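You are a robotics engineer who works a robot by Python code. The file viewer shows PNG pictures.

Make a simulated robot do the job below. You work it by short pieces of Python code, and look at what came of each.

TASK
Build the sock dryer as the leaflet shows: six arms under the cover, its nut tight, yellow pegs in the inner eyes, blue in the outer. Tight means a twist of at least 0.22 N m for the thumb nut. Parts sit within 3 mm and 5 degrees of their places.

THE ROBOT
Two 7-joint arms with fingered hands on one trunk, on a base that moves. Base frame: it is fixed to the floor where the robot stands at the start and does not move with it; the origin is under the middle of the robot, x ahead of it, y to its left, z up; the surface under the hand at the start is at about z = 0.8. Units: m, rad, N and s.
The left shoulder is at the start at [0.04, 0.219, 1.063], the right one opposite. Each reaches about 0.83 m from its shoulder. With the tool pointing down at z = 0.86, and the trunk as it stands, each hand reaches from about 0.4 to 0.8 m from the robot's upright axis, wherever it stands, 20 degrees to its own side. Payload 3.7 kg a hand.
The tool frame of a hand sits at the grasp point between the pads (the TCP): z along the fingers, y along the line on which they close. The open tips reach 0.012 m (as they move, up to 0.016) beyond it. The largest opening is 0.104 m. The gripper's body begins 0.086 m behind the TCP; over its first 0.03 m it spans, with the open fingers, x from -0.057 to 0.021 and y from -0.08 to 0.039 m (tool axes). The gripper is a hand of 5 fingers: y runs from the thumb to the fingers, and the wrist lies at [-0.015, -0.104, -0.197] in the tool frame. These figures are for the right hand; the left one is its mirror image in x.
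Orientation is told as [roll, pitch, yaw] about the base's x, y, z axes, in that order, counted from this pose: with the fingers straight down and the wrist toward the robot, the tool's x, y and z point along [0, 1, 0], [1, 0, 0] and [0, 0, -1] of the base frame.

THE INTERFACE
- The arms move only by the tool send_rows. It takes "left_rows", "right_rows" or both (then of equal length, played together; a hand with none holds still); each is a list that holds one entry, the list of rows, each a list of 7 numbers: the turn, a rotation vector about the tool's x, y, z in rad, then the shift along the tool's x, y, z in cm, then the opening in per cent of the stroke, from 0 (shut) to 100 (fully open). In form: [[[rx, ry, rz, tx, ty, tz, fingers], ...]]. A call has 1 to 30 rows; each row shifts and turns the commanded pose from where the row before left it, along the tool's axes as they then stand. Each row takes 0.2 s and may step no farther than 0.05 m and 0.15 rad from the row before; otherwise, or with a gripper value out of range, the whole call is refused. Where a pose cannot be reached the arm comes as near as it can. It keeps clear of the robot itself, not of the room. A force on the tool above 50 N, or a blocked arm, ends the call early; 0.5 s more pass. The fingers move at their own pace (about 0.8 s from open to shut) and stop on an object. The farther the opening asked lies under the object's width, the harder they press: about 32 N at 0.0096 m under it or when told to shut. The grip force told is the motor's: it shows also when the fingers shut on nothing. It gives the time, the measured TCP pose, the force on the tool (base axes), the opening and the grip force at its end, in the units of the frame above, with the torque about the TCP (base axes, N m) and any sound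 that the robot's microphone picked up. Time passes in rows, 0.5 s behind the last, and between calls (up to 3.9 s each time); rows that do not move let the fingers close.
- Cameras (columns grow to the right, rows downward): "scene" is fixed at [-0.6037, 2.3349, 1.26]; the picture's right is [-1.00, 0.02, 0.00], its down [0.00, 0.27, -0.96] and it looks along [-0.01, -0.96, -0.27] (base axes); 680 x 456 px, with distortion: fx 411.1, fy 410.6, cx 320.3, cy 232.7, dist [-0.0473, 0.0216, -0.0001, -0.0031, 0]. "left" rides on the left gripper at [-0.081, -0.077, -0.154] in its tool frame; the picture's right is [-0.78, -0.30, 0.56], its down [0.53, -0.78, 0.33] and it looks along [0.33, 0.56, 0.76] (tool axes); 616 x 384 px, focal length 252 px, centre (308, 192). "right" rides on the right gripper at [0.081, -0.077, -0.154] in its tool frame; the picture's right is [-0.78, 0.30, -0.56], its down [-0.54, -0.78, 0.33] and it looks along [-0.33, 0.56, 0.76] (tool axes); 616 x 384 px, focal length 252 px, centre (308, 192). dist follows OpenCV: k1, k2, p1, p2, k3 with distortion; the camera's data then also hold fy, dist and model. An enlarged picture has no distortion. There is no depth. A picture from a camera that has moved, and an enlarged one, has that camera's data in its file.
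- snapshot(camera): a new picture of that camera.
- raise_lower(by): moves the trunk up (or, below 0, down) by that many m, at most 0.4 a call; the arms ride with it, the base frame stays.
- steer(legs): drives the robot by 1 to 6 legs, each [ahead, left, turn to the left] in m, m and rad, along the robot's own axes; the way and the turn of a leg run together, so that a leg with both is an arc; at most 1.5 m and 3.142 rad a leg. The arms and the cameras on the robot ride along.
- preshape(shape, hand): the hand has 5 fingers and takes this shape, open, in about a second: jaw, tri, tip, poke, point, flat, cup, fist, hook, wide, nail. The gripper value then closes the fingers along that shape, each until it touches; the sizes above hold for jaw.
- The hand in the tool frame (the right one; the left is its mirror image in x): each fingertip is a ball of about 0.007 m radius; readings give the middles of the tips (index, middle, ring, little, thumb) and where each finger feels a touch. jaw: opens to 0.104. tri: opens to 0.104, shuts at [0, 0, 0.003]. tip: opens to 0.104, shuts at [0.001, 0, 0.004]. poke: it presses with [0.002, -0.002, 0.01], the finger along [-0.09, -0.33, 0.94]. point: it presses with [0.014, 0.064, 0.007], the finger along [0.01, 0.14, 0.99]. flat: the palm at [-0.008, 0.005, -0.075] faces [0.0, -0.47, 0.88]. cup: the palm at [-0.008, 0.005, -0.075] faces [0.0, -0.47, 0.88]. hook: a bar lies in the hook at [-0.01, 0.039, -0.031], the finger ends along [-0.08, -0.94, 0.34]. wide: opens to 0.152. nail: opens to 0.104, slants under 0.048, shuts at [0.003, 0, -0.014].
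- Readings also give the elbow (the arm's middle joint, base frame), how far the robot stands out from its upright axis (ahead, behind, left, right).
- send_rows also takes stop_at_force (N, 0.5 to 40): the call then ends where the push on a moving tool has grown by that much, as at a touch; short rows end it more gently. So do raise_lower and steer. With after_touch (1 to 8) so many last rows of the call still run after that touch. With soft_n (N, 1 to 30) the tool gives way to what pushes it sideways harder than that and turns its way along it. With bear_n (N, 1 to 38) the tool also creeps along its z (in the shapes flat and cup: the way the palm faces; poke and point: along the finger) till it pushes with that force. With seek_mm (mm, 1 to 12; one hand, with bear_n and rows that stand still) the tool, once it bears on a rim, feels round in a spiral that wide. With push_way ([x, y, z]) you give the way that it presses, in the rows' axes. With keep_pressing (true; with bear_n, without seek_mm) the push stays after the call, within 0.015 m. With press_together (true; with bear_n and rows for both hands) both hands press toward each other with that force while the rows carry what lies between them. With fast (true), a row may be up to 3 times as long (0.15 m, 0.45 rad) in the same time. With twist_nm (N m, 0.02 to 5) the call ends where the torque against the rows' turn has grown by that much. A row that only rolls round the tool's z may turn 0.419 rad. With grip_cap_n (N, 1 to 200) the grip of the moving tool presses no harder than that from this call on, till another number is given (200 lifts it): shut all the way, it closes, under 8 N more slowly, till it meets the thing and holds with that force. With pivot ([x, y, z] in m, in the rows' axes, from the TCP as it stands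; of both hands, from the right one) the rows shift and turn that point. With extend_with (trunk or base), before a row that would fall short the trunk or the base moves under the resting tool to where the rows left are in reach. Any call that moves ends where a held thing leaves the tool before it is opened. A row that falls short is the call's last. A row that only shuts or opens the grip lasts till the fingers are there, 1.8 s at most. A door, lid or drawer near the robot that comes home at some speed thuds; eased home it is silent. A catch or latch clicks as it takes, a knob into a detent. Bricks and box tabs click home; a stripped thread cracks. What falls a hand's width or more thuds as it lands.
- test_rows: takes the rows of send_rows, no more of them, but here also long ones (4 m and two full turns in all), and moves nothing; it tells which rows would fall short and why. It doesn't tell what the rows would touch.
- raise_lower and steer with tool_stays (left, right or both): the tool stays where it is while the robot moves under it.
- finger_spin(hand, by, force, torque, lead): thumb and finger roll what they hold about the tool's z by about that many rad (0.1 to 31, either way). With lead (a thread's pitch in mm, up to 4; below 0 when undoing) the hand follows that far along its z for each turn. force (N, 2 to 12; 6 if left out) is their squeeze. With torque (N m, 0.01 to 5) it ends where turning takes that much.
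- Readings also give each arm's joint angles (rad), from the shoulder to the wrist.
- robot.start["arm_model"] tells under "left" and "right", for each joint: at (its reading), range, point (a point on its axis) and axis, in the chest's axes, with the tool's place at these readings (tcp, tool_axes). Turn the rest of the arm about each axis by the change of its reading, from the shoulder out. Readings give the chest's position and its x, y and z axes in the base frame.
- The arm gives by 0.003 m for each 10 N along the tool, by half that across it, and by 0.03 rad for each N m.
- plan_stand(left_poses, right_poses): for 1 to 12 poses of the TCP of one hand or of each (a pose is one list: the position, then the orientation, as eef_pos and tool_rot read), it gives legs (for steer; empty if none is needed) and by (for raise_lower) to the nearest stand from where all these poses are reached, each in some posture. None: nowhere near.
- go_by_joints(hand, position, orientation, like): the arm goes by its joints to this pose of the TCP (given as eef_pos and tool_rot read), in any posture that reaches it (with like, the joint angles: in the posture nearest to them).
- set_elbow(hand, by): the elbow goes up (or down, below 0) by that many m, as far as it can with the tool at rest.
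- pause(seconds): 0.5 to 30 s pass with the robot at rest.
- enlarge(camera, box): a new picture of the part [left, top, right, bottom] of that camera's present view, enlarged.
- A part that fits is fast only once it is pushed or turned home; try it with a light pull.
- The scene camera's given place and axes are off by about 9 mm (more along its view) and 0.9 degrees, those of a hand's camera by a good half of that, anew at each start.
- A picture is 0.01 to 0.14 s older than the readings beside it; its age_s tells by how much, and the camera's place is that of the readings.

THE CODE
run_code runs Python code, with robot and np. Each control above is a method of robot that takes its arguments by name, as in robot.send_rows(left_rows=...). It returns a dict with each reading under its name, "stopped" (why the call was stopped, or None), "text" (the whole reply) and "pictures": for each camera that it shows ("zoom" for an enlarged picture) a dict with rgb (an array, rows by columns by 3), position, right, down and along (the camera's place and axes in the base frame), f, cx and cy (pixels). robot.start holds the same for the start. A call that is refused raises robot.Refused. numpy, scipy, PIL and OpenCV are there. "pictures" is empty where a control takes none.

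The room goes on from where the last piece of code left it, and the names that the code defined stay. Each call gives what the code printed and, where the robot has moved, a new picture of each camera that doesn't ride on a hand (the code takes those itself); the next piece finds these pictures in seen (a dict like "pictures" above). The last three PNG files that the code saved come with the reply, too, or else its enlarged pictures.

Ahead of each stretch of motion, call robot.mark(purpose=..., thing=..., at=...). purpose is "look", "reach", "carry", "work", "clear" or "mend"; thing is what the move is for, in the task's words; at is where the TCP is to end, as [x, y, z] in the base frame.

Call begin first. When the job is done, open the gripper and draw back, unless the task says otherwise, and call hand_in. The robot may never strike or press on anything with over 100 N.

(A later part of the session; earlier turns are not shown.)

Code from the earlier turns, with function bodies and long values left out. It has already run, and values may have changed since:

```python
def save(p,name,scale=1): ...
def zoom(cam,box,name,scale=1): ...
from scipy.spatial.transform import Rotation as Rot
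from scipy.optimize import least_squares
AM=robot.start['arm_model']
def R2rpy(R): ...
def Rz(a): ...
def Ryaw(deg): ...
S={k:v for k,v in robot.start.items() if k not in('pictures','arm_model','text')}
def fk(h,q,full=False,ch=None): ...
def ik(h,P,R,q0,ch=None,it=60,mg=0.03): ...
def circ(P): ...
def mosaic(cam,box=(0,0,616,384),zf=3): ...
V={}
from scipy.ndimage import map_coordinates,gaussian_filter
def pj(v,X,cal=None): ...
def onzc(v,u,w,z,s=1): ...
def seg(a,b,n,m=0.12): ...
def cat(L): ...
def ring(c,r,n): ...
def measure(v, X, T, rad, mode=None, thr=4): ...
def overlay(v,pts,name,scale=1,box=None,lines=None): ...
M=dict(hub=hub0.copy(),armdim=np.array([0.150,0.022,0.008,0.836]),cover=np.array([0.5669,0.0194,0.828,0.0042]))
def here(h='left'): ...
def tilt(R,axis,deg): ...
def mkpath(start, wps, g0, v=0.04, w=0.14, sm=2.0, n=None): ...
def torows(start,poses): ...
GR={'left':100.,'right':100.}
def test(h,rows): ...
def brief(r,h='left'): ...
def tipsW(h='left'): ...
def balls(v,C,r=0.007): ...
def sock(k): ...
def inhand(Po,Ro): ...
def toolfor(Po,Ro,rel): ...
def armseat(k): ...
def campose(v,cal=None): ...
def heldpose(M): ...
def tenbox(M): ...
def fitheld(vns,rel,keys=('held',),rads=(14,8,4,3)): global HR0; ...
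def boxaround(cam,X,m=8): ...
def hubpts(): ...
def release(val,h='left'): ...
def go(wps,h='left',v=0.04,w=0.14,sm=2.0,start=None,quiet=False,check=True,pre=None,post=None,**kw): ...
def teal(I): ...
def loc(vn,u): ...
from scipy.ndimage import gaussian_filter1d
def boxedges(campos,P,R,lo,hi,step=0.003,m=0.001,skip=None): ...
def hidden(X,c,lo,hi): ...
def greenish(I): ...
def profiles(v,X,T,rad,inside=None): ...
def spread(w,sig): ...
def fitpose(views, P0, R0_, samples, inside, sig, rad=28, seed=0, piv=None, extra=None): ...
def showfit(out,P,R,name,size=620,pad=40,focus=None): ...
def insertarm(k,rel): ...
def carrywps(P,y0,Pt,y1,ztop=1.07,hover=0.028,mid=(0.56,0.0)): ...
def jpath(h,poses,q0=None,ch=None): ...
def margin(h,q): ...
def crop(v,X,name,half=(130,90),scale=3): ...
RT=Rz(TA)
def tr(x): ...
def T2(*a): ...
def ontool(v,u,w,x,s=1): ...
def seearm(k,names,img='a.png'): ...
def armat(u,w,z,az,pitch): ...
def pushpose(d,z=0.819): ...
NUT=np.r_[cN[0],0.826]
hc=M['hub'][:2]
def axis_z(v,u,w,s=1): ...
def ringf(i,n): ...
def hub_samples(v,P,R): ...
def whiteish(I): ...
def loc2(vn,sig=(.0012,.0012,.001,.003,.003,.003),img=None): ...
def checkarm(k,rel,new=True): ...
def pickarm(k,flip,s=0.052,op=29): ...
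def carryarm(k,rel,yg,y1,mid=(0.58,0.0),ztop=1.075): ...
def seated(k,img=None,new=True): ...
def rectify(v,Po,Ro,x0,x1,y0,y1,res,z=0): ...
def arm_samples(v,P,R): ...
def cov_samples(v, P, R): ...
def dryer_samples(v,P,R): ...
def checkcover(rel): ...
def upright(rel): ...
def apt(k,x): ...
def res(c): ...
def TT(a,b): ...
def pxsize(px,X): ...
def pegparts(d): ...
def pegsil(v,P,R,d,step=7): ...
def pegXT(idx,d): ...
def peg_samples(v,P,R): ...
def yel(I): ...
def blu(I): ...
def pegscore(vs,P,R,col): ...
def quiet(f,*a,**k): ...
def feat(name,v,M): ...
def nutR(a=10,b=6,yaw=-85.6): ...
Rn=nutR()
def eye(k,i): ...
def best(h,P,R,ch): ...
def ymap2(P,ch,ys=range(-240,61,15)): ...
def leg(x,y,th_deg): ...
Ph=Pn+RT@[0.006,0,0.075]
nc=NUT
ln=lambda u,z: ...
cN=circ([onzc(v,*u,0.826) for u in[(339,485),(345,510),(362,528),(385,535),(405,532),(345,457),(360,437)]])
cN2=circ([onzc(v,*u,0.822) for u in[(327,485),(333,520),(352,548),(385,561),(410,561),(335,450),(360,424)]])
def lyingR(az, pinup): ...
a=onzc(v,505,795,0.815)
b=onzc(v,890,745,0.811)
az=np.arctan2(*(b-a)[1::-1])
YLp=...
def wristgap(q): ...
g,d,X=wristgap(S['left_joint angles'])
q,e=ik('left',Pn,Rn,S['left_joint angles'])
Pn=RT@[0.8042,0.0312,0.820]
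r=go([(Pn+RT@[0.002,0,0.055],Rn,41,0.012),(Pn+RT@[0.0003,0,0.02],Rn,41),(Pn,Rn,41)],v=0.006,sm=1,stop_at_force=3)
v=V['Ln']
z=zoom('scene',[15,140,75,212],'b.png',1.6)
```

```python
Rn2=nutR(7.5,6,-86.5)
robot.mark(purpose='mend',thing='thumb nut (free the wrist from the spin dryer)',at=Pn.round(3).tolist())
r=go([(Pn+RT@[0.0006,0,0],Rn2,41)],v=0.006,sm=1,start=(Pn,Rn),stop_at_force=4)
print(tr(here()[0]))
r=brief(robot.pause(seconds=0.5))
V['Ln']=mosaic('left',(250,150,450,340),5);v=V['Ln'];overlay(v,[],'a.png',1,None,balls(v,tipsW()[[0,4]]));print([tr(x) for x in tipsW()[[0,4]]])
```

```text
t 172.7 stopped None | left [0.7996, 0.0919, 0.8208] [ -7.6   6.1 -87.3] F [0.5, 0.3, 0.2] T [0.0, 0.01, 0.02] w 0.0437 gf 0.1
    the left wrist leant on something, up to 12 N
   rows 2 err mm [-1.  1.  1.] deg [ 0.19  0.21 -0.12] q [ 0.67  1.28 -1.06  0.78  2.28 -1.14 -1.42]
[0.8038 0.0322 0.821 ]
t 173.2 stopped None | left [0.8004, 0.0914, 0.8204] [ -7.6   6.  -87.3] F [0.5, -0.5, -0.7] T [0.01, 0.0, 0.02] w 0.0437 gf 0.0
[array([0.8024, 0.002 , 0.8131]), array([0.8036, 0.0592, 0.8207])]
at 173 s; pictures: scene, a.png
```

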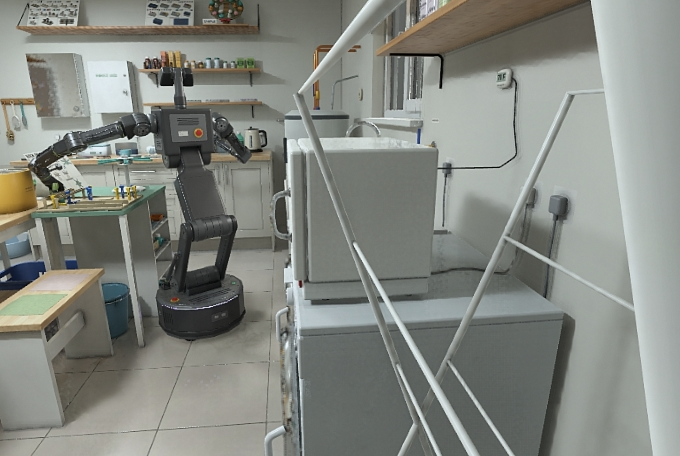

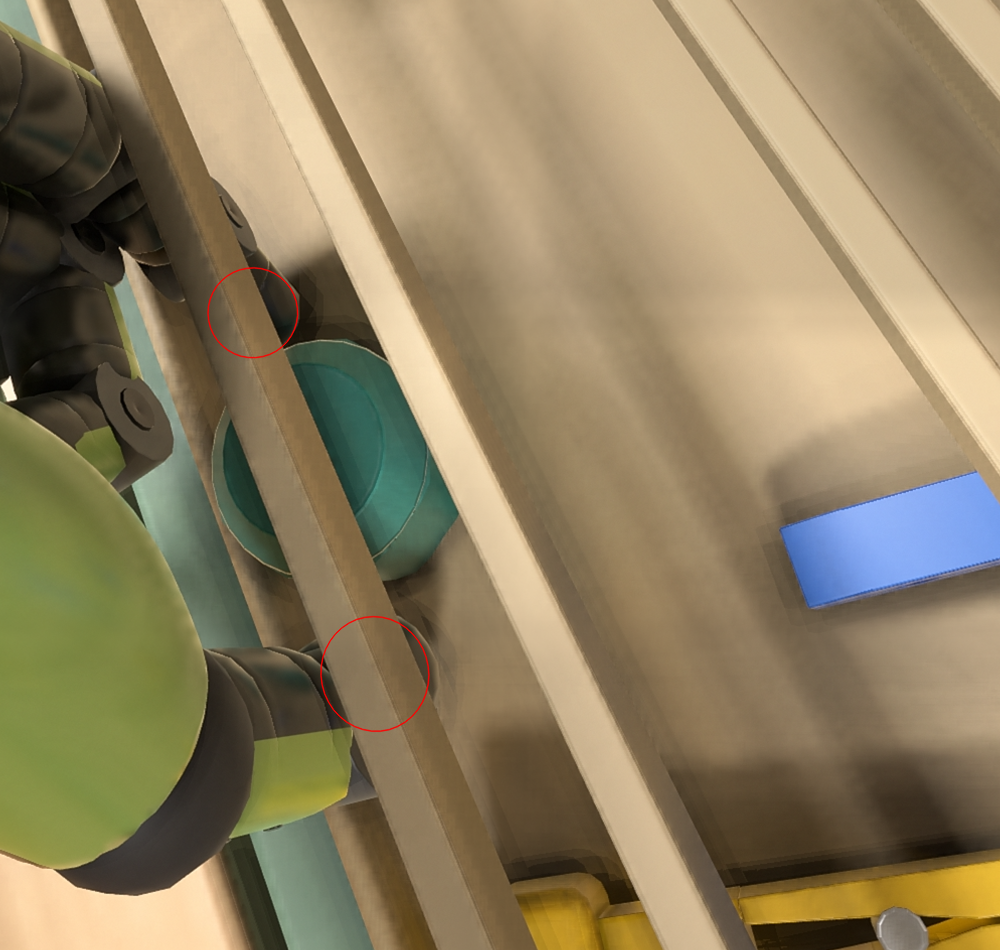

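```python
robot.mark(purpose='reach',thing='thumb nut',at=Pn.round(3).tolist())
def closeon(cap,n=2):
    r=robot.send_rows(left_rows=[[[0,0,0,0,0,0,0]]*n],grip_cap_n=cap);GR['left']=0
    for i in range(3):
        if r['left_finger_force']>0.6*cap:break
        r=robot.send_rows(left_rows=[[[0,0,0,0,0,0,0]]])
    brief(r);print('   tips',r['left_fingertips'][0],r['left_fingertips'][4]);return r
r=closeon(12,3)
V['Ln']=mosaic('left',(250,150,450,340),5);v=V['Ln'];overlay(v,[],'a.png',1,None,balls(v,tipsW()[[0,4]]));print([tr(x) for x in tipsW()[[0,4]]])
```

```text
t 176.0 stopped None | left [0.8004, 0.0913, 0.8206] [ -7.6   6.  -87.3] F [-0.1, 0.1, 0.9] T [0.02, 0.02, -0.02] w 0.0255 gf 5.5
   tips [0.0002, 0.0201, 0.0048] [-0.0004, -0.0206, 0.0029]
[array([0.8028, 0.0101, 0.8142]), array([0.8037, 0.0504, 0.8204])]
at 176 s; pictures: scene, a.png
```

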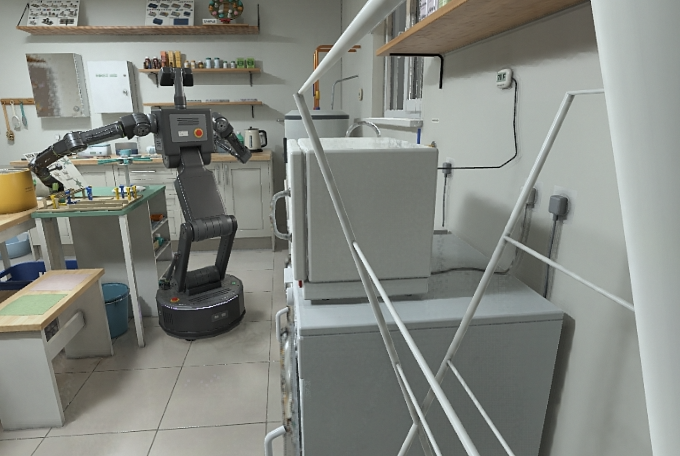

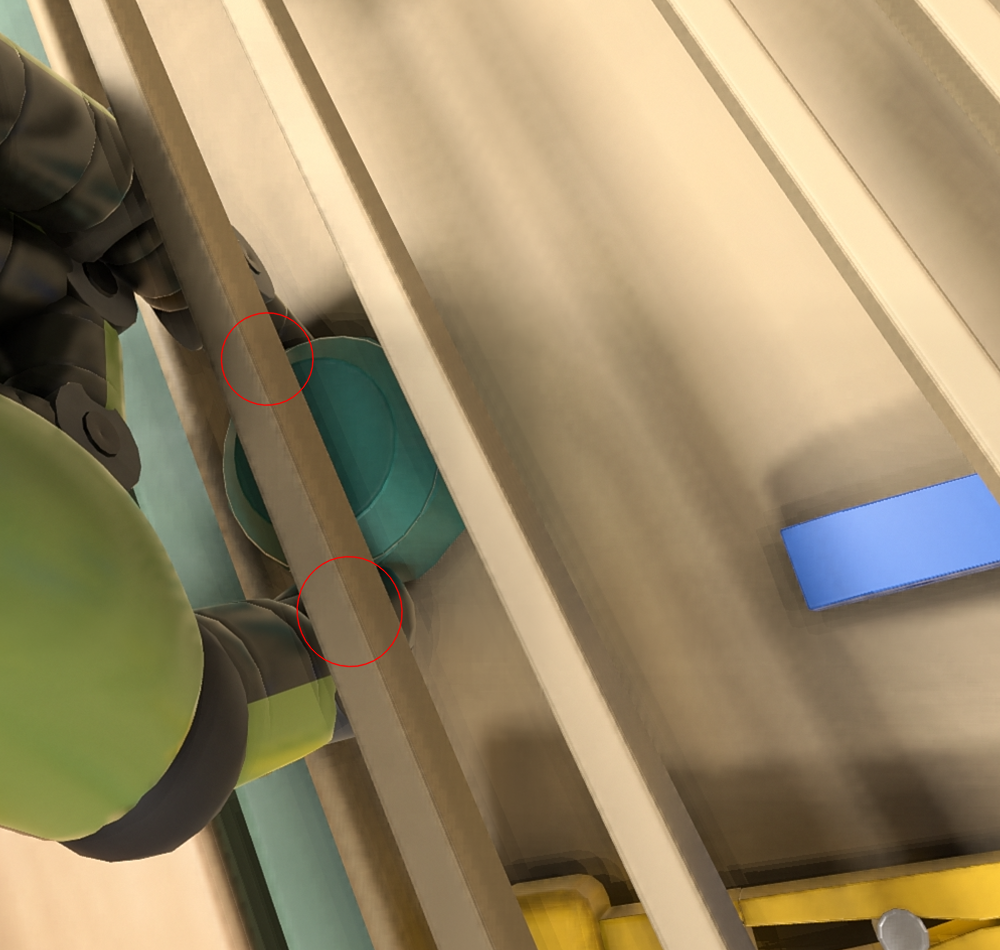

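```python
P,R=here();relN=inhand(RT@[0.7975,0.0315,0.826],np.eye(3))
robot.mark(purpose='carry',thing='thumb nut',at=[0.578,-0.281,1.05])
r=go([(P+RT@[0.0015,0,0.015],nutR(7,6,-86.7),None,0.008),(P+RT@[0.015,0,0.020],nutR(3,6,-86.7),None,0.008),(P+RT@[0.016,0,0.085],nutR(3,6,-86.7),None,0.02)],sm=1,stop_at_force=5)
V['Ln']=mosaic('left',(250,150,450,340),5);v=V['Ln'];P,R=here();Po,Ro=P+R@relN[0],R@relN[1]
overlay(v,[pj(v,Po+ring([0,0,0],0.012,30)[0]@Ro.T),pj(v,Po+ring([0,0,-0.022],0.016,30)[0]@Ro.T)],'a.png',1)
V['Rn']=mosaic('right',boxaround('right',[Po],22),6);v=V['Rn'];overlay(v,[pj(v,Po+ring([0,0,0],0.012,30)[0]@Ro.T),pj(v,Po+ring([0,0,-0.022],0.016,30)[0]@Ro.T)],'b.png',2.5)
```

```text
t 180.5 stopped None | left [0.8156, 0.0923, 0.9056] [ -3.    6.5 -86.9] F [-0.3, 0.4, -0.2] T [0.01, -0.01, 0.0] w 0.0255 gf 6.1
   rows 8 err mm [-0.1  2.3 -0.4] deg [0.54 0.17 0.03] q [ 0.76  1.44 -1.    0.99  2.17 -1.16 -1.26]
at 181 s; pictures: scene, a.png, b.png
```

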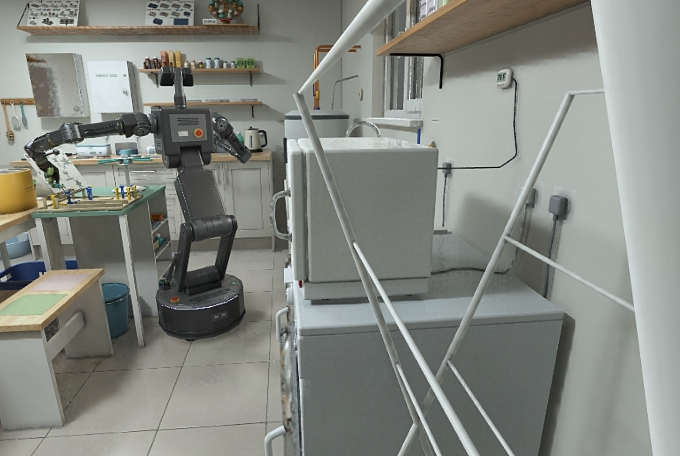

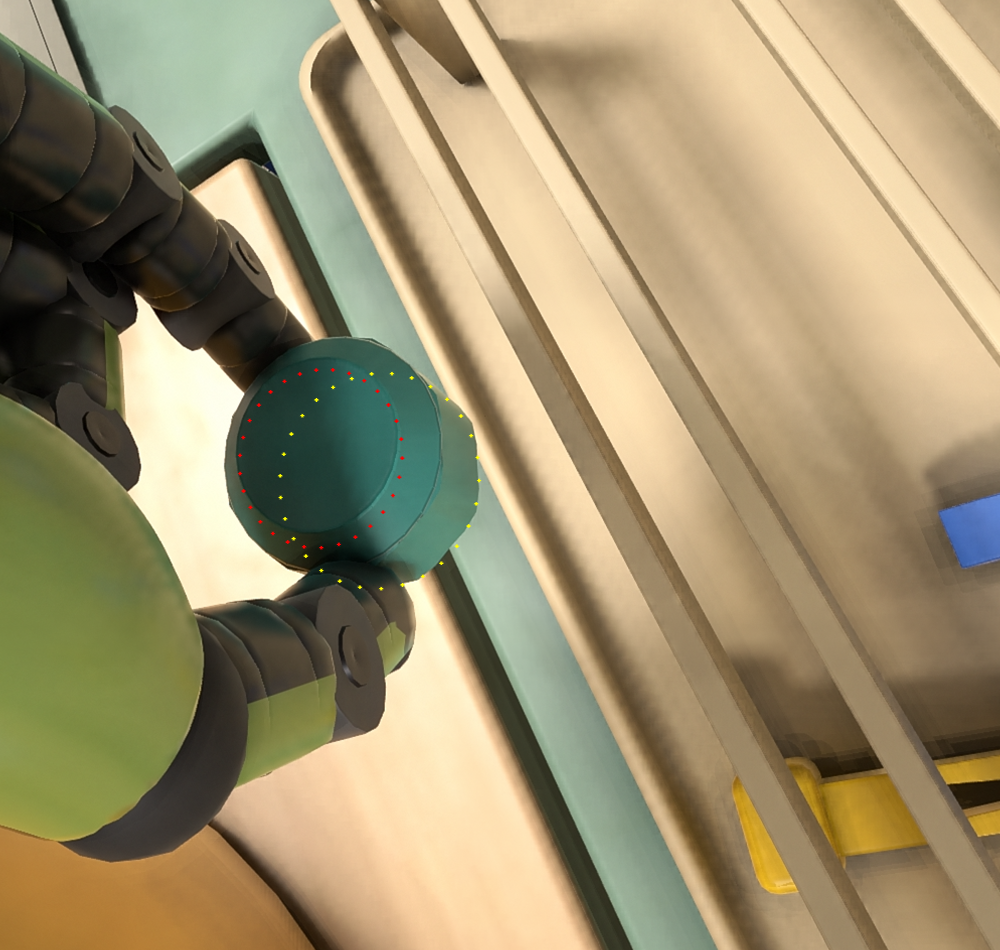

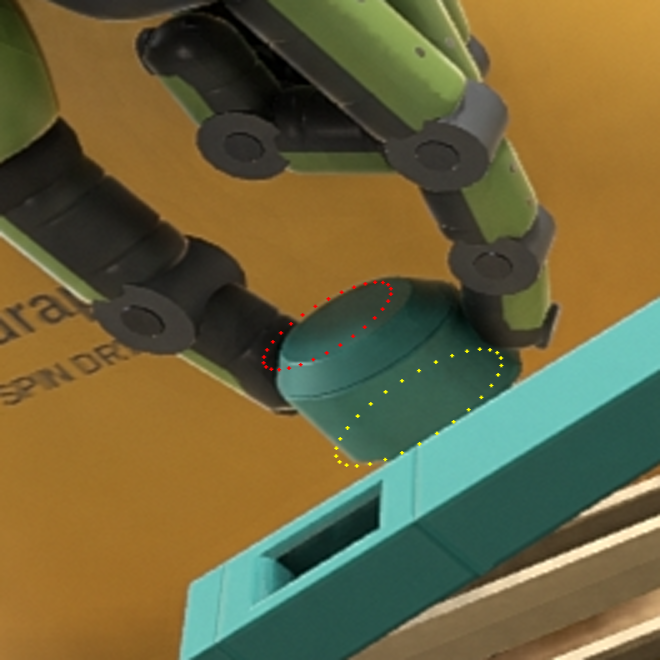

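```python
M['nd']=np.array([0.012,0.0165,0.005,0.0162,0.022])
def nut_samples(v,P,R):
    r0,r1,z1,r2,z2=M['nd'];c=R.T@(campose(v)[0]-P);L=[ring([0,0,0],r0,30)];cn=c[:2]/np.linalg.norm(c[:2]);el=c[2]/np.linalg.norm(c)
    x,t=ring([0,0,-z1],r1,40);k=(x[:,:2]@cn>(-1 if el>0.75 else -0.003));L.append((x[k],t[k]))
    x,t=ring([0,0,-z2],r2,40);k=(x[:,:2]@cn>0.003);L.append((x[k],t[k]))
    for s in(1,-1):
        e=s*np.array([-cn[1],cn[0],0]);a,b=e*r1-[0,0,z1],e*r2-[0,0,z2];L.append(seg(b,a,8) if s>0 else seg(a,b,8))
    return cat(L)
Po,Ro,out=fitpose([V['Ln']],Po,Ro,nut_samples,None,[.002,.002,.001,.04,.04,.001],rad=24,piv=[0,0,-0.01]);relN=inhand(Po,Ro);print(relN[0])
Ru=upright(relN);Rn_=Rz(np.radians(66))@Ru
Pt,Rt=toolfor(np.r_[hc,1.034+0.022],Rn_,relN);print(Pt,np.degrees(R2rpy(Rt)))
r=go([((0.78,0.04,1.0),tilt(Ryaw(-75),[0,1,0],3),None),((0.63,-0.2,1.085),Rt,None),(Pt+[0,0,0.03],Rt,None),(Pt+[0,0,0.009],Rt,None,0.015)],w=0.12)
def checknut(rel,new=True,show=True):
    P,R=here();Po=P+R@rel[0];Ro=R@rel[1];X=np.r_[hubpts(),ring(Po,0.03,12)[0]]
    if new:V['Lc']=mosaic('left',boxaround('left',X,50),4);V['Rc']=mosaic('right',boxaround('right',X,10),6)
    for vn,sg in(('Lc',(.0015,.0015,.001,.003,.003,.003)),('Rc',(.001,.001,.001,.002,.002,.002))):loc3(vn,sg)
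    Po,Ro,out=fitpose([V['Lc'],V['Rc']],Po,Ro,nut_samples,None,[.002,.002,.0015,.04,.04,.001],rad=22,piv=[0,0,-0.01])
    print('nut foot - stud top mm',((Po+Ro@[0,0,-0.022]-np.r_[hc,1.034])*1000).round(2),'tilt',np.degrees(Ro[:2,2]).round(2))
    out=[(v,np.r_[Xl,(top_samples(v,M['hub'][:3],np.eye(3))[0]+M['hub'][:3]-Po)@Ro],m,o) for v,Xl,m,o in out]
    if show:showfit(out,Po,Ro,'a.png',700,30,focus=np.r_[ring([0,0,0],0.03,12)[0],ring([0,0,-0.06],0.05,12)[0]])
    return inhand(Po,Ro)
COVZ=1.0200
def top_samples(v,P,R):
    X,T=hub_samples(v,P,R);x,t=cov_samples(v,np.r_[hc,COVZ],np.eye(3));k=np.linalg.norm(x[:,:2],axis=1)>0.01
    return np.r_[X,x[k]+[0,0,COVZ-M['hub'][2]]],np.r_[T,t[k]]
def loc3(vn,sig,samples=None):
    v=V[vn];v.pop('fix',None);v['frozen']=False;P0=M['hub'][:3].copy()
    P,R,out=fitpose([v],P0,np.eye(3),samples or top_samples,None,sig,rad=20)
    p,Rc=campose(v);p2=P0+R.T@(p-P);R2=R.T@Rc;v['fix']=np.r_[Rot.from_matrix(v['Rg'].T@R2).as_rotvec(),v['Rg'].T@(p2-v['position'])];v['frozen']=True
# the cover's present height, from the views taken after the drive
Pc_,Rc_,out=fitpose([V['Ls'],V['Rs']],np.r_[hc,1.020],np.eye(3),cov_samples,None,[.001,.001,.002,.02,.02,.001],rad=20);print('cover',Pc_,np.degrees(Rc_[:2,2]));COVZ=Pc_[2]
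relN=checknut(relN)
```

```text
fit d mm [-0.3 -1.3  0.6] deg [ 3.4  0.4 -0. ] [(92, 104, 0.59)]
[-0.0074 -0.0004 -0.0046]
[ 0.581  -0.2746  1.0505] [ -7.3415   2.5276 -21.3286]
t 184.9 stopped None | left [0.5808, -0.2754, 1.0592] [ -7.5   2.2 -21.4] F [0.2, -0.1, 0.0] T [0.01, 0.02, 0.0] w 0.0271 gf 5.3
   rows 17 err mm [-0.1 -1.1 -0.7] deg [-0.36 -0.25 -0.09] q [ 1.24  0.73 -0.98  1.92  0.81 -1.84  1.44]
   fit d mm [ 0.3 -1.5  2.4] deg [ 0.5 -0.2  0. ] [(153, 188, 0.42), (153, 197, 0.51)]
cover [ 0.5786 -0.2823  1.0224] [-0.2123 -0.4558]
   fit d mm [ 1.  -1.2 -1.1] deg [ 0.3  0.1 -0. ] [(135, 195, 0.47)]
   fit d mm [-0.9 -1.3 -0.2] deg [ 0.2 -0.2 -0.2] [(188, 292, 0.55)]
   fit d mm [0.2 1.9 1.2] deg [-1.   0.3 -0. ] [(85, 103, 0.54), (57, 86, 0.52)]
nut foot - stud top mm [-1.5  -0.39  9.49] tilt [-1.09  1.01]
at 185 s; pictures: scene, a.png
```

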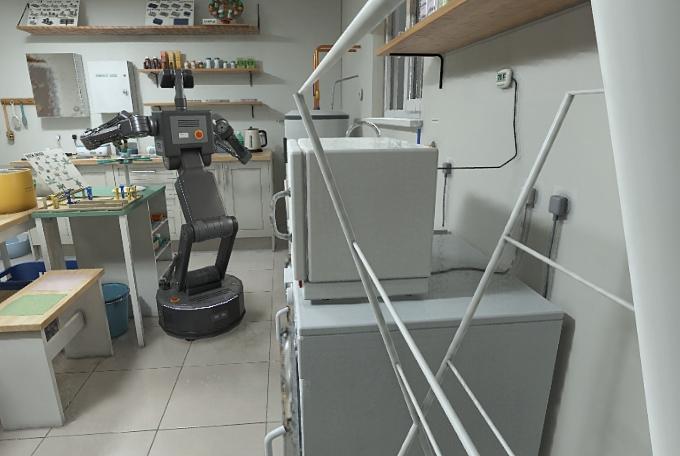

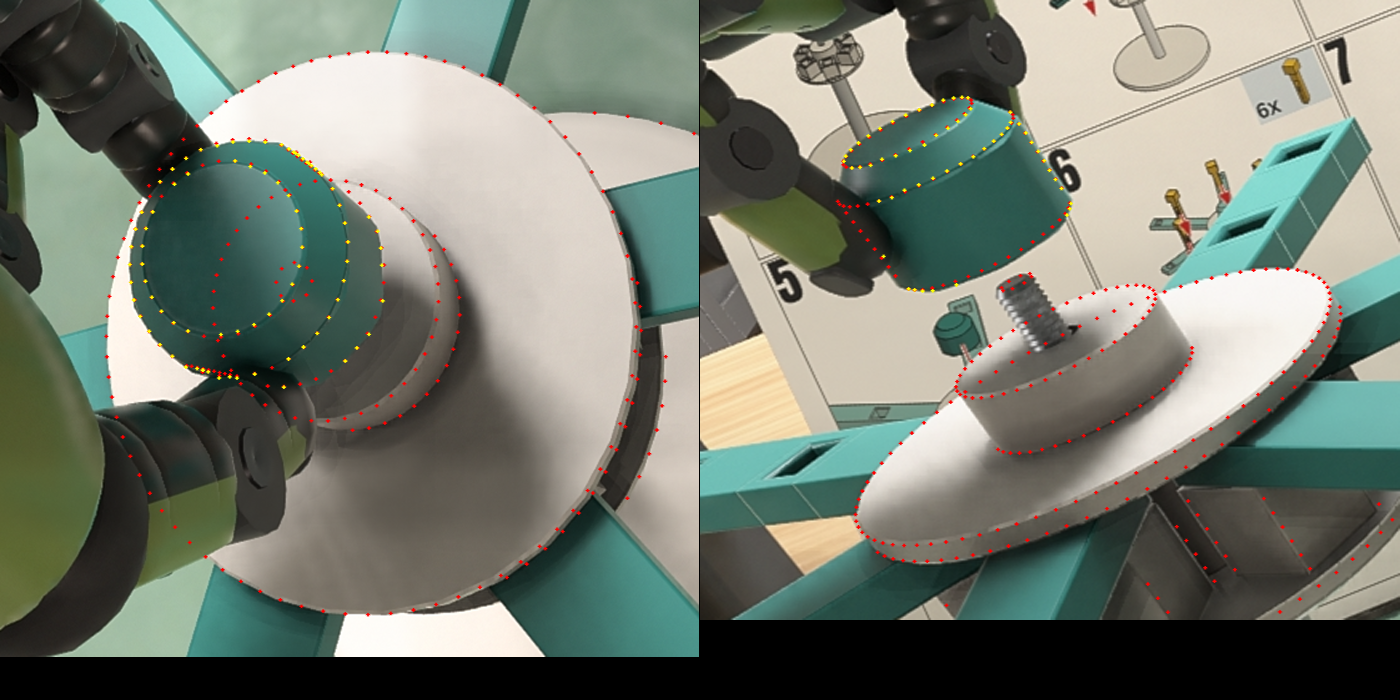

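```python
COVP=(Pc_,Rc_)
def top_samples(v,P,R):
    X,T=hub_samples(v,P,R);x,t=cov_samples(v,*COVP);k=np.linalg.norm(x[:,:2],axis=1)>0.01
    return np.r_[X,COVP[0]+x[k]@COVP[1].T-M['hub'][:3]],np.r_[T,t[k]@COVP[1].T]
relN=checknut(relN,new=False)
v=V['R2h'];zs=np.arange(1.005,1.032,0.00005);cp=campose(v)[0];n=np.r_[cp[:2]-hc,0];n/=np.linalg.norm(n)
u=pj(v,np.c_[np.tile(hc+n[:2]*0.003,(len(zs),1)),zs]);I=map_coordinates(v['rgb'].mean(2),[u[:,1]-.5,u[:,0]-.5],order=3);I-=gaussian_filter1d(I,40)
ps=np.arange(0.0008,0.003,0.00002);print('pitch',ps[np.argmax([abs((I*np.exp(2j*np.pi*zs/p)).sum()) for p in ps])])
```

```text
fit d mm [ 0.7  0.1 -1.3] deg [-0.1  0.   0. ] [(137, 195, 0.46)]
   fit d mm [-0.4  0.1 -0.4] deg [-0.1 -0.1  0.1] [(196, 292, 0.5)]
   fit d mm [-1.2 -1.  -0.3] deg [-0.7 -2.6 -0. ] [(83, 104, 0.76), (65, 86, 0.48)]
nut foot - stud top mm [-0.74 -1.44  9.28] tilt [-2.79 -1.12]
pitch 0.0012600000000000011
at 185 s; pictures: a.png
```

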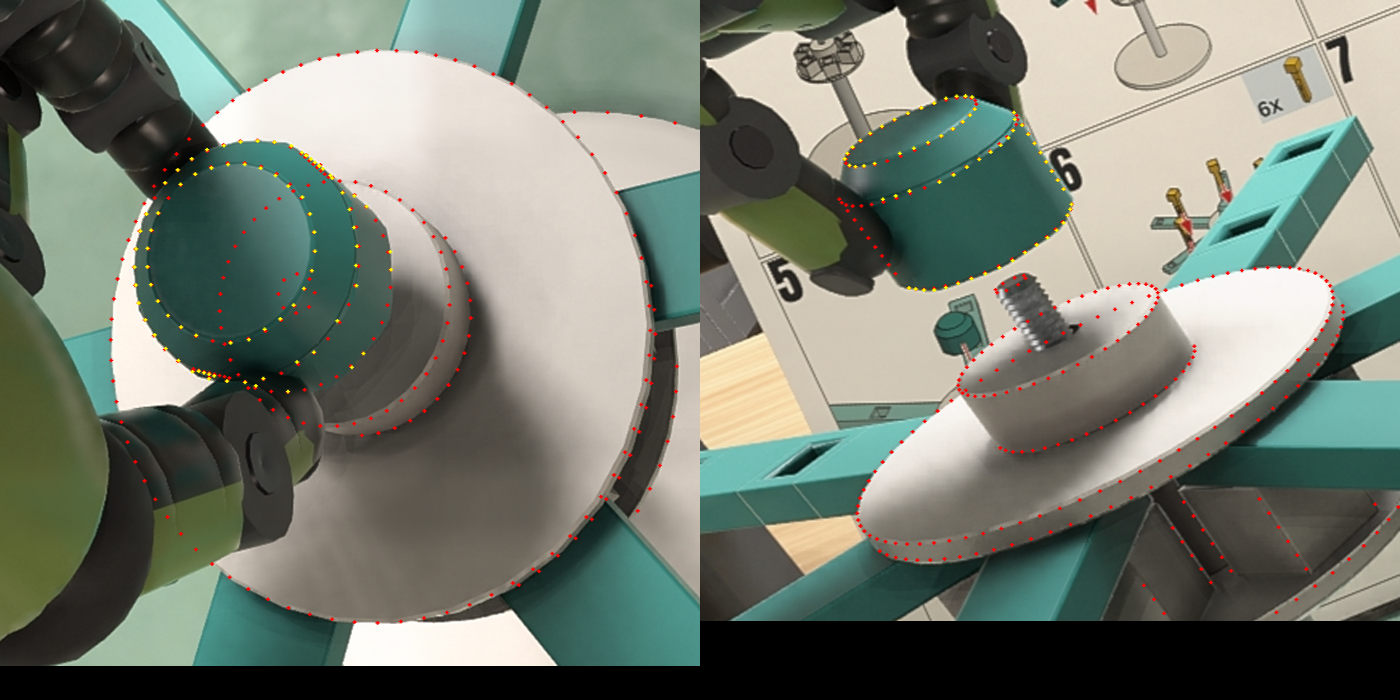

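```python
P,R=here();Po,Ro=P+R@relN[0],R@relN[1]
def nutXT(v,P,R,d,c):
    r0,r1,z1,r2,z2=d;L=[ring([0,0,0],r0,60)];cn=c[:2]/np.linalg.norm(c[:2]);el=c[2]/np.linalg.norm(c)
    e=ring([0,0,0],1,72)[0][:,:2]@cn
    x,t=ring([0,0,-z1],r1,72);k=e>(-2 if el>0.75 else -0.1);L.append((x[k],t[k]))
    x,t=ring([0,0,-z2],r2,72);k=e>0.25;L.append((x[k],t[k]))
    for s in(1,-1):
        e=s*np.array([-cn[1],cn[0],0]);a,b=e*r1-[0,0,z1],e*r2-[0,0,z2];L.append(seg(b,a,14) if s>0 else seg(a,b,14))
    return cat(L)
x=np.r_[np.zeros(5),M['nd']];vs=[V['Lc'],V['Rc']];cs=[Ro.T@(campose(v)[0]-Po) for v in vs]
def mod(x,i):
    R=Ro@Rot.from_rotvec([x[3],x[4],0]).as_matrix();X,T=nutXT(vs[i],Po,R,x[5:],cs[i]);return Po+x[:3]+X@R.T,T@R.T,R
for rad in(4,3,2.5,2):
    ob=[measure(vs[i],*mod(x,i)[:2],rad,thr=2.5) for i in(0,1)]
    s=least_squares(lambda y:np.concatenate([((pj(vs[i],mod(y,i)[0])-ob[i][0])*ob[i][1]).sum(1)[ob[i][2]] for i in(0,1)]),x,x_scale=1e-3,loss='cauchy',f_scale=0.8);x=s.x
print(x[5:],np.median(np.abs(s.fun)));M['nd']=x[5:].copy();Ro2=mod(x,0)[2];Po2=Po+x[:3]
print('foot',((Po2+Ro2@[0,0,-x[9]]-np.r_[hc,1.034])*1000).round(2),'tilt',np.degrees(Ro2[:2,2]).round(2));relN=inhand(Po2,Ro2)
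showfit([(vs[i],(mod(x,i)[0]-Po2)@Ro2,ob[i][0][ob[i][2]],None) for i in(0,1)],Po2,Ro2,'a.png',600,25)
```

```text
[0.0118 0.0164 0.0055 0.0169 0.0224] 0.3952280317416076
foot [-0.49 -1.42  9.11] tilt [-2.5  -0.81]
at 185 s; pictures: a.png
```

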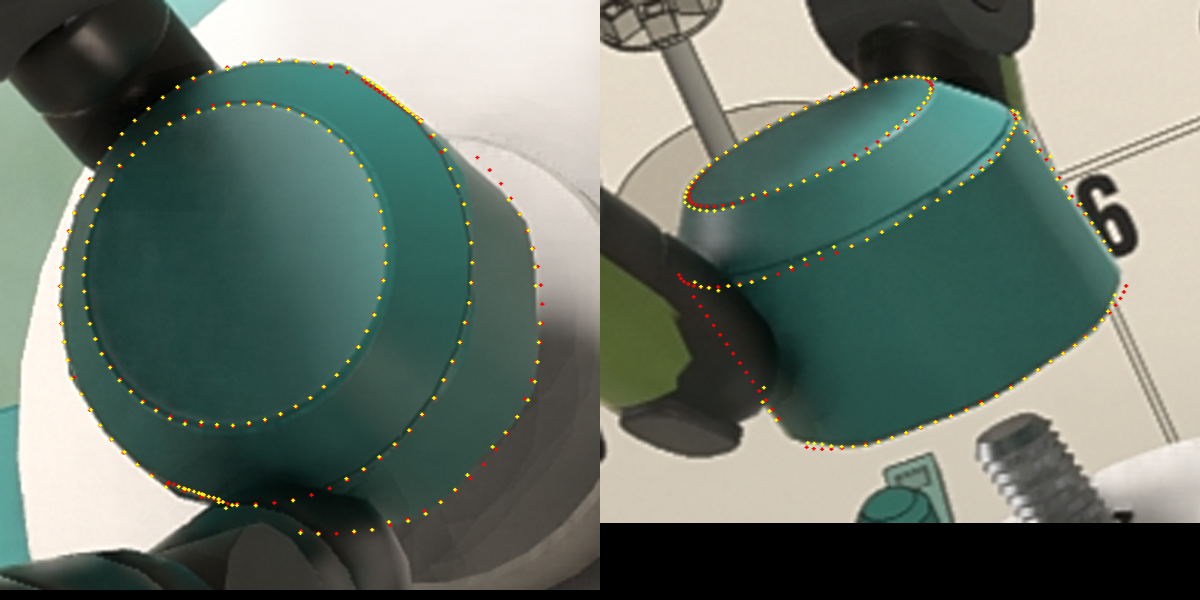

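```python
Pt,Rt=toolfor(np.r_[hc,1.034+0.0224],upright(relN),relN)
r=go([(Pt+[0,0,0.004],Rt,None,0.003),(Pt+[0,0,-0.008],Rt,None)],v=0.002,sm=1,stop_at_force=2)
print('sunk mm',((Pt-here()[0])*1000).round(1))
relN2=checknut(relN)
```

```text
t 187.0 stopped None | left [0.5827, -0.2742, 1.044] [ -9.2   4.  -21.5] F [0.7, -0.6, 1.3] T [-0.03, 0.0, -0.01] w 0.0271 gf 5.5
   rows 9 err mm [0.2 0.3 1.8] deg [ 0.02 -0.21  0.1 ] q [ 1.19  0.76 -0.96  1.92  0.82 -1.78  1.45]
sunk mm [-0.2 -0.3  6.2]
   fit d mm [ 0.3  0.3 -0.2] deg [-0.1  0.  -0. ] [(122, 188, 0.52)]
   fit d mm [-0.   0.3 -0.6] deg [-0.1 -0.1  0.1] [(189, 292, 0.42)]
   fit d mm [-0.5 -0.8 -0.9] deg [ 0.2  0.1 -0. ] [(91, 104, 0.43), (62, 86, 0.53)]
nut foot - stud top mm [ 0.72 -0.48 -6.73] tilt [0.01 0.01]
at 187 s; pictures: scene, a.png
```

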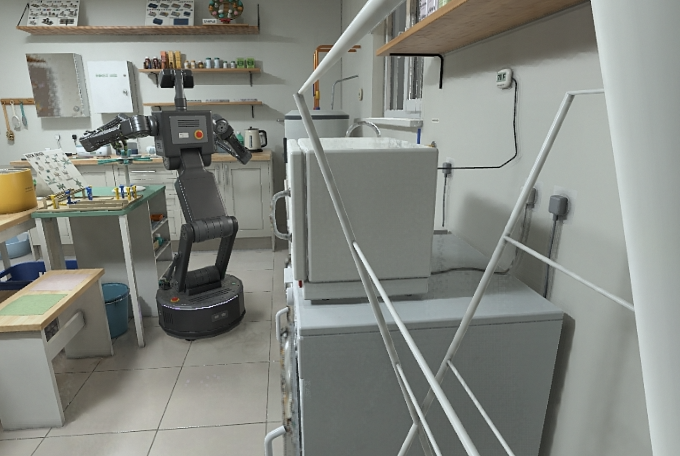

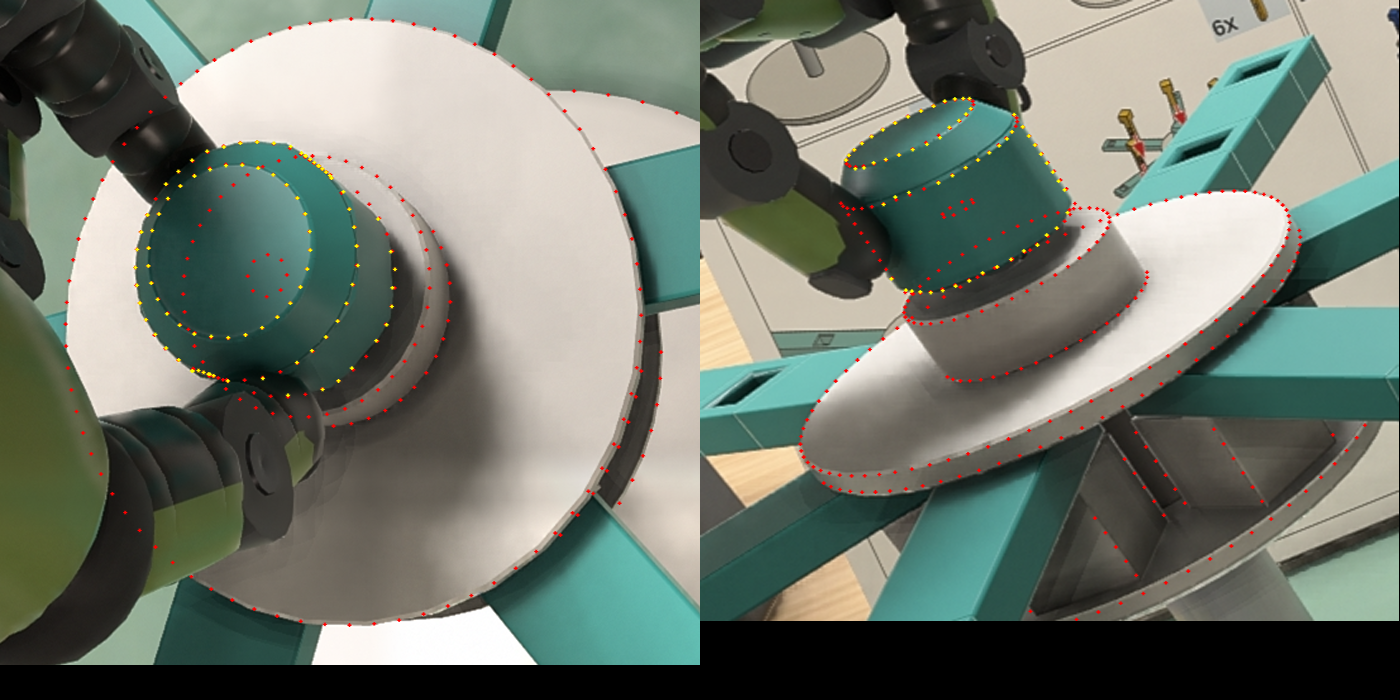

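```python
import inspect
r=robot.send_rows if False else None
relN3=checknut(relN2)
print(relN3[0].round(4), np.degrees(Rot.from_matrix(relN3[1]).as_rotvec()).round(1))
print(S['left_joint angles'],S["left joints allow a turn about the tool's z of"])
print(AM['left']['range'])
save(V['Lc'],'b.png',0.8);save(V['Rc'],'c.png',1)
```

```text
fit d mm [ 0.3  0.3 -0.2] deg [-0.1  0.  -0. ] [(123, 188, 0.53)]
   fit d mm [-0.   0.3 -0.6] deg [-0.1 -0.1  0.1] [(189, 292, 0.43)]
   fit d mm [-0.   0.1  0.1] deg [ 0.3 -0.1 -0. ] [(91, 104, 0.43), (65, 86, 0.53)]
nut foot - stud top mm [ 0.62 -0.43 -6.66] tilt [ 0.28 -0.18]
[-0.009  -0.0006 -0.0047] [175.9   4.2 -14.3]
[1.192, 0.759, -0.963, 1.92, 0.819, -1.784, 1.449] [3.84, -1.92]
[[-1.15192, 2.96706], [-0.40143, 2.56563], [-2.56563, 2.56563], [0.03491, 2.51327], [-2.86234, 2.86234], [-2.00713, 2.00713], [-3.00197, 3.00197]]
at 187 s; pictures: a.png, b.png, c.png
```

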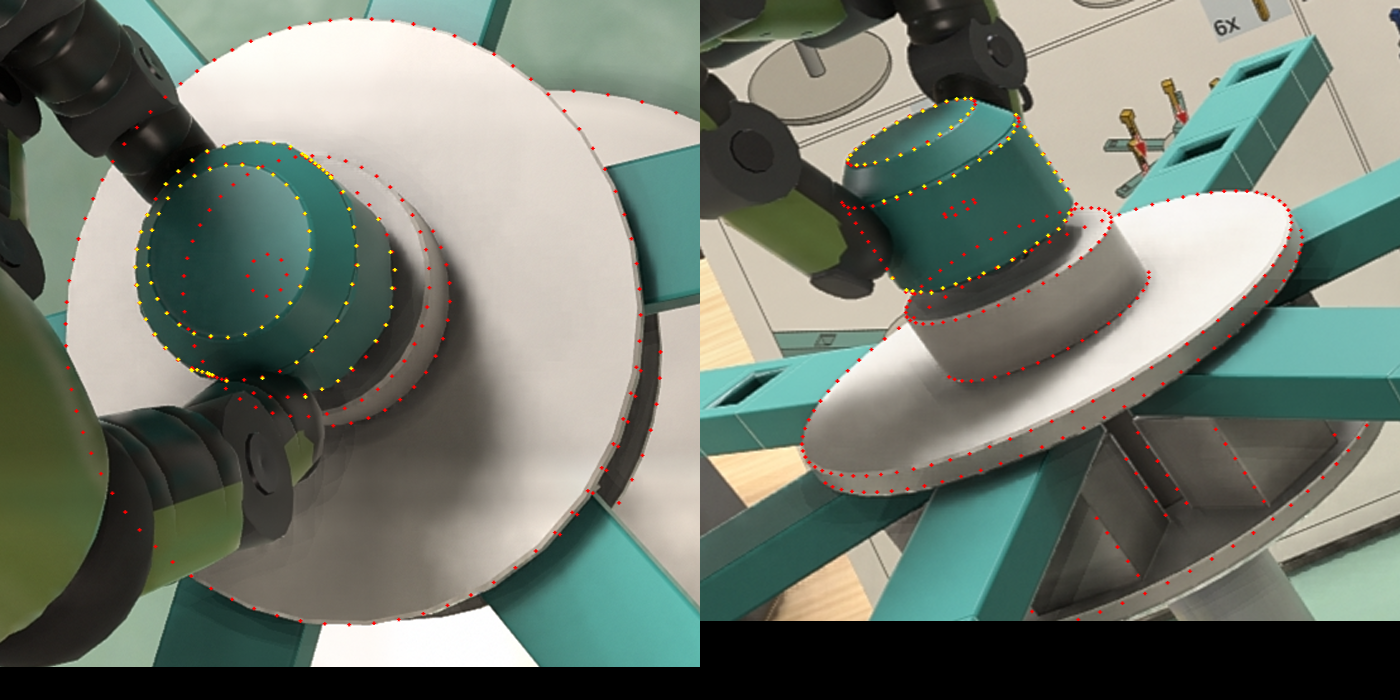

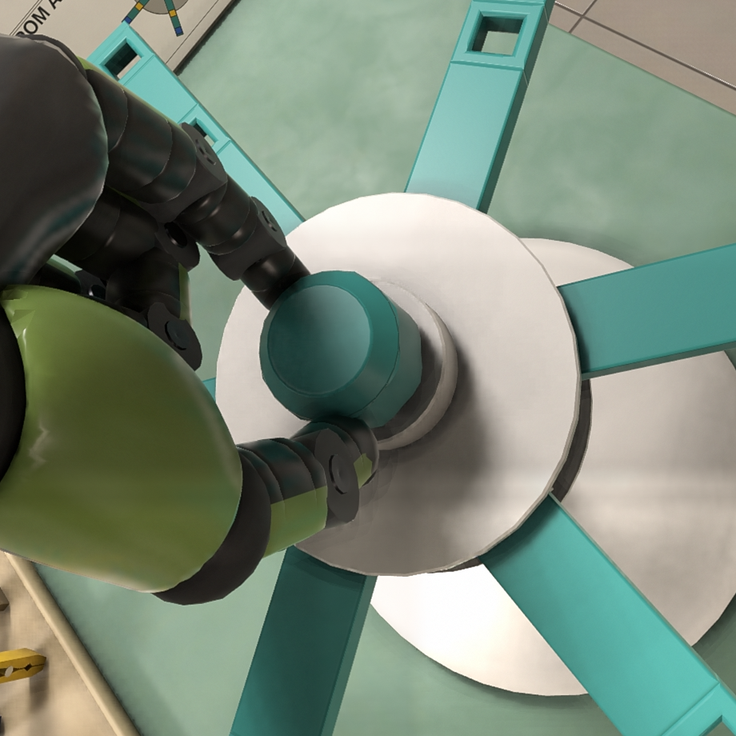

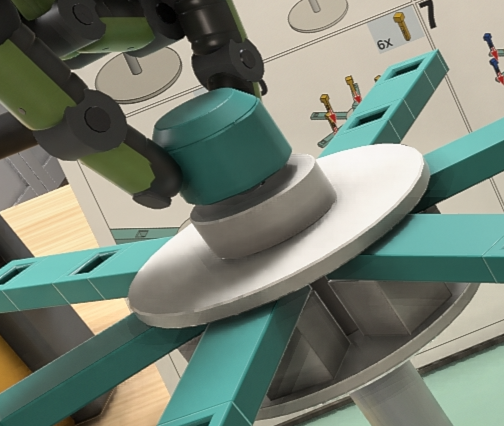

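```python
P0,R0_=here()
Pn=P0+R0_@relN3[0]
print(Pn)
c=Pn.copy()
wps=[]
for a in np.arange(10,121,10):
    Q=Rz(np.radians(-a)); wps.append((c+Q@(P0-c)-[0,0,0.00125*a/360],Q@R0_,0))
poses=mkpath((P0,R0_),wps,0,0.04,0.14,2.0)
print(len(poses),test('left',torows((P0,R0_),poses)))
qs,cst=jpath('left',poses);print(cst,qs[::4].round(2),qs[-1].round(2))
```

```text
[ 0.5791 -0.2813  1.0493]
17 every row is in reach
left fingertips at the last pose, as now bent (base frame): [[0.568, -0.299, 1.037], [0.594, -0.301, 1.099], [0.605, -0.315, 1.103], [0.615, -0.324, 1.106], [0.6, -0.274, 1.041]]
1.9372974591026517 [[ 1.18  0.76 -0.94  1.91  0.82 -1.76  1.4 ]
 [ 1.1   0.83 -0.82  1.83  1.03 -1.51  0.81]
 [ 1.12  0.8  -0.79  1.61  1.36 -1.43  0.11]
 [ 1.23  0.68 -0.85  1.3   1.62 -1.58 -0.54]
 [ 1.34  0.56 -0.95  1.05  1.74 -1.75 -0.99]] [ 1.34  0.56 -0.95  1.05  1.74 -1.75 -0.99]
at 187 s; pictures: scene
```

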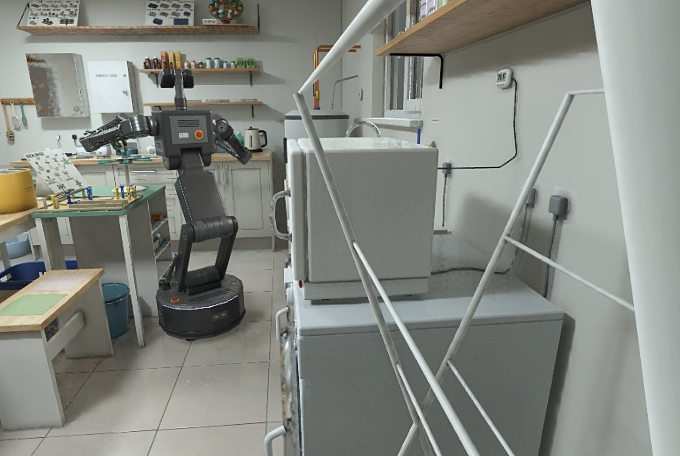

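```python
robot.mark(purpose='work',thing='thumb nut',at=[float(x) for x in wps[8][0]])
r=go(wps[:9],twist_nm=0.25)
relN4=checknut(relN3)
print(relN4[0].round(4), np.degrees(Rot.from_matrix(relN4[1]).as_rotvec()).round(1))
```

```text
t 190.3 stopped None | left [0.586, -0.2846, 1.0437] [  -9.5    3.7 -111.6] F [0.1, -0.1, -0.3] T [-0.03, 0.02, 0.03] w 0.0272 gf 5.3
   rows 14 err mm [ 0.   1.  -0.5] deg [-0.17  0.55 -0.12] q [ 1.2   0.72 -0.85  1.38  1.6  -1.52 -0.43]
   fit d mm [-0.4  1.4 -0. ] deg [-0.  -0.1 -0. ] [(125, 185, 0.42)]
   fit d mm [-0.6  0.1 -0.5] deg [-0.1 -0.2  0.1] [(185, 291, 0.49)]
   fit d mm [ 0.3 -1.2  0.5] deg [ 0.1  1.  -0. ] [(92, 104, 0.56), (69, 86, 0.59)]
nut foot - stud top mm [ 0.33 -0.52 -6.91] tilt [ 1.2  -0.62]
[-0.0086  0.0005 -0.0053] [176.2   4.2 -12.8]
at 190 s; pictures: scene, a.png
```

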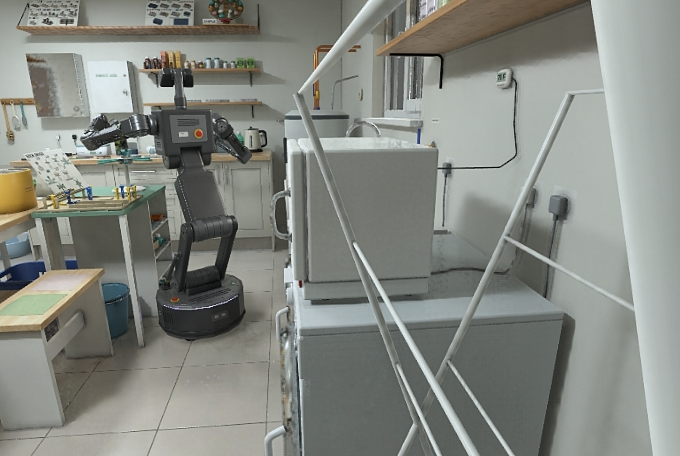

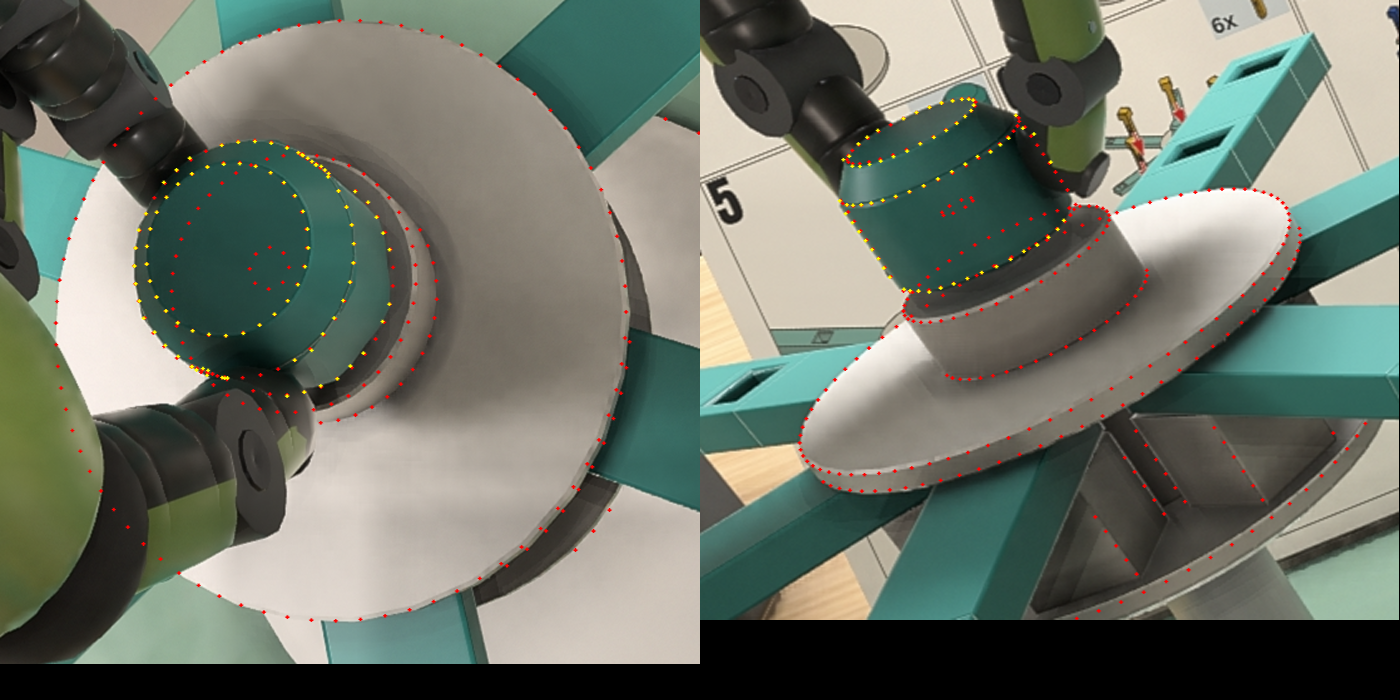

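```python
P0,R0_=here();Pn=P0+R0_@(relN4[0]+relN3[0])/2;print(Pn)
Rt=Ryaw(-75);Pt=np.r_[Pn[:2],Pn[2]-0.0060]+Rt@[0.001,0,0]
robot.mark(purpose='reach',thing='thumb nut',at=[float(x) for x in Pt])
r=go([(P0,R0_,46),(Pt,Rt,46)],pre=44,v=0.01)
print(r['left_fingertips'])
P,R=here();rel=(R.T@(Pn-P),R.T)
relN5=checknut(rel);print(relN5[0].round(4))
```

```text
[ 0.5792 -0.2809  1.0488]
t 193.0 stopped None | left [0.5814, -0.282, 1.0432] [  0.2   0.1 -74.8] F [-0.3, 1.0, 0.0] T [-0.01, 0.01, 0.02] w 0.0473 gf 0.1
   rows 8 err mm [-0.4 -1.9  1.9] deg [ 0.22 -0.15  0.13] q [ 1.16  0.86 -0.92  1.84  1.11 -1.37  0.44]
[[0.0002, 0.0295, 0.0044], [0.0081, -0.0036, -0.0467], [0.025, -0.0072, -0.0565], [0.0353, -0.0082, -0.0618], [-0.0007, -0.0313, 0.0027]]
   fit d mm [ 0.1 -0.   1.1] deg [-0.1 -0.  -0. ] [(148, 211, 0.5)]
   fit d mm [-0.4  0.  -0.5] deg [-0.1 -0.1  0.1] [(183, 292, 0.47)]
   fit d mm [-0.2 -0.4  0.3] deg [0.1 0.9 0. ] [(95, 104, 0.56), (75, 86, 0.58)]
nut foot - stud top mm [ 0.45 -0.5  -6.89] tilt [ 0.88 -0.13]
[-0.0003 -0.0013 -0.0044]
at 193 s; pictures: scene, a.png
```

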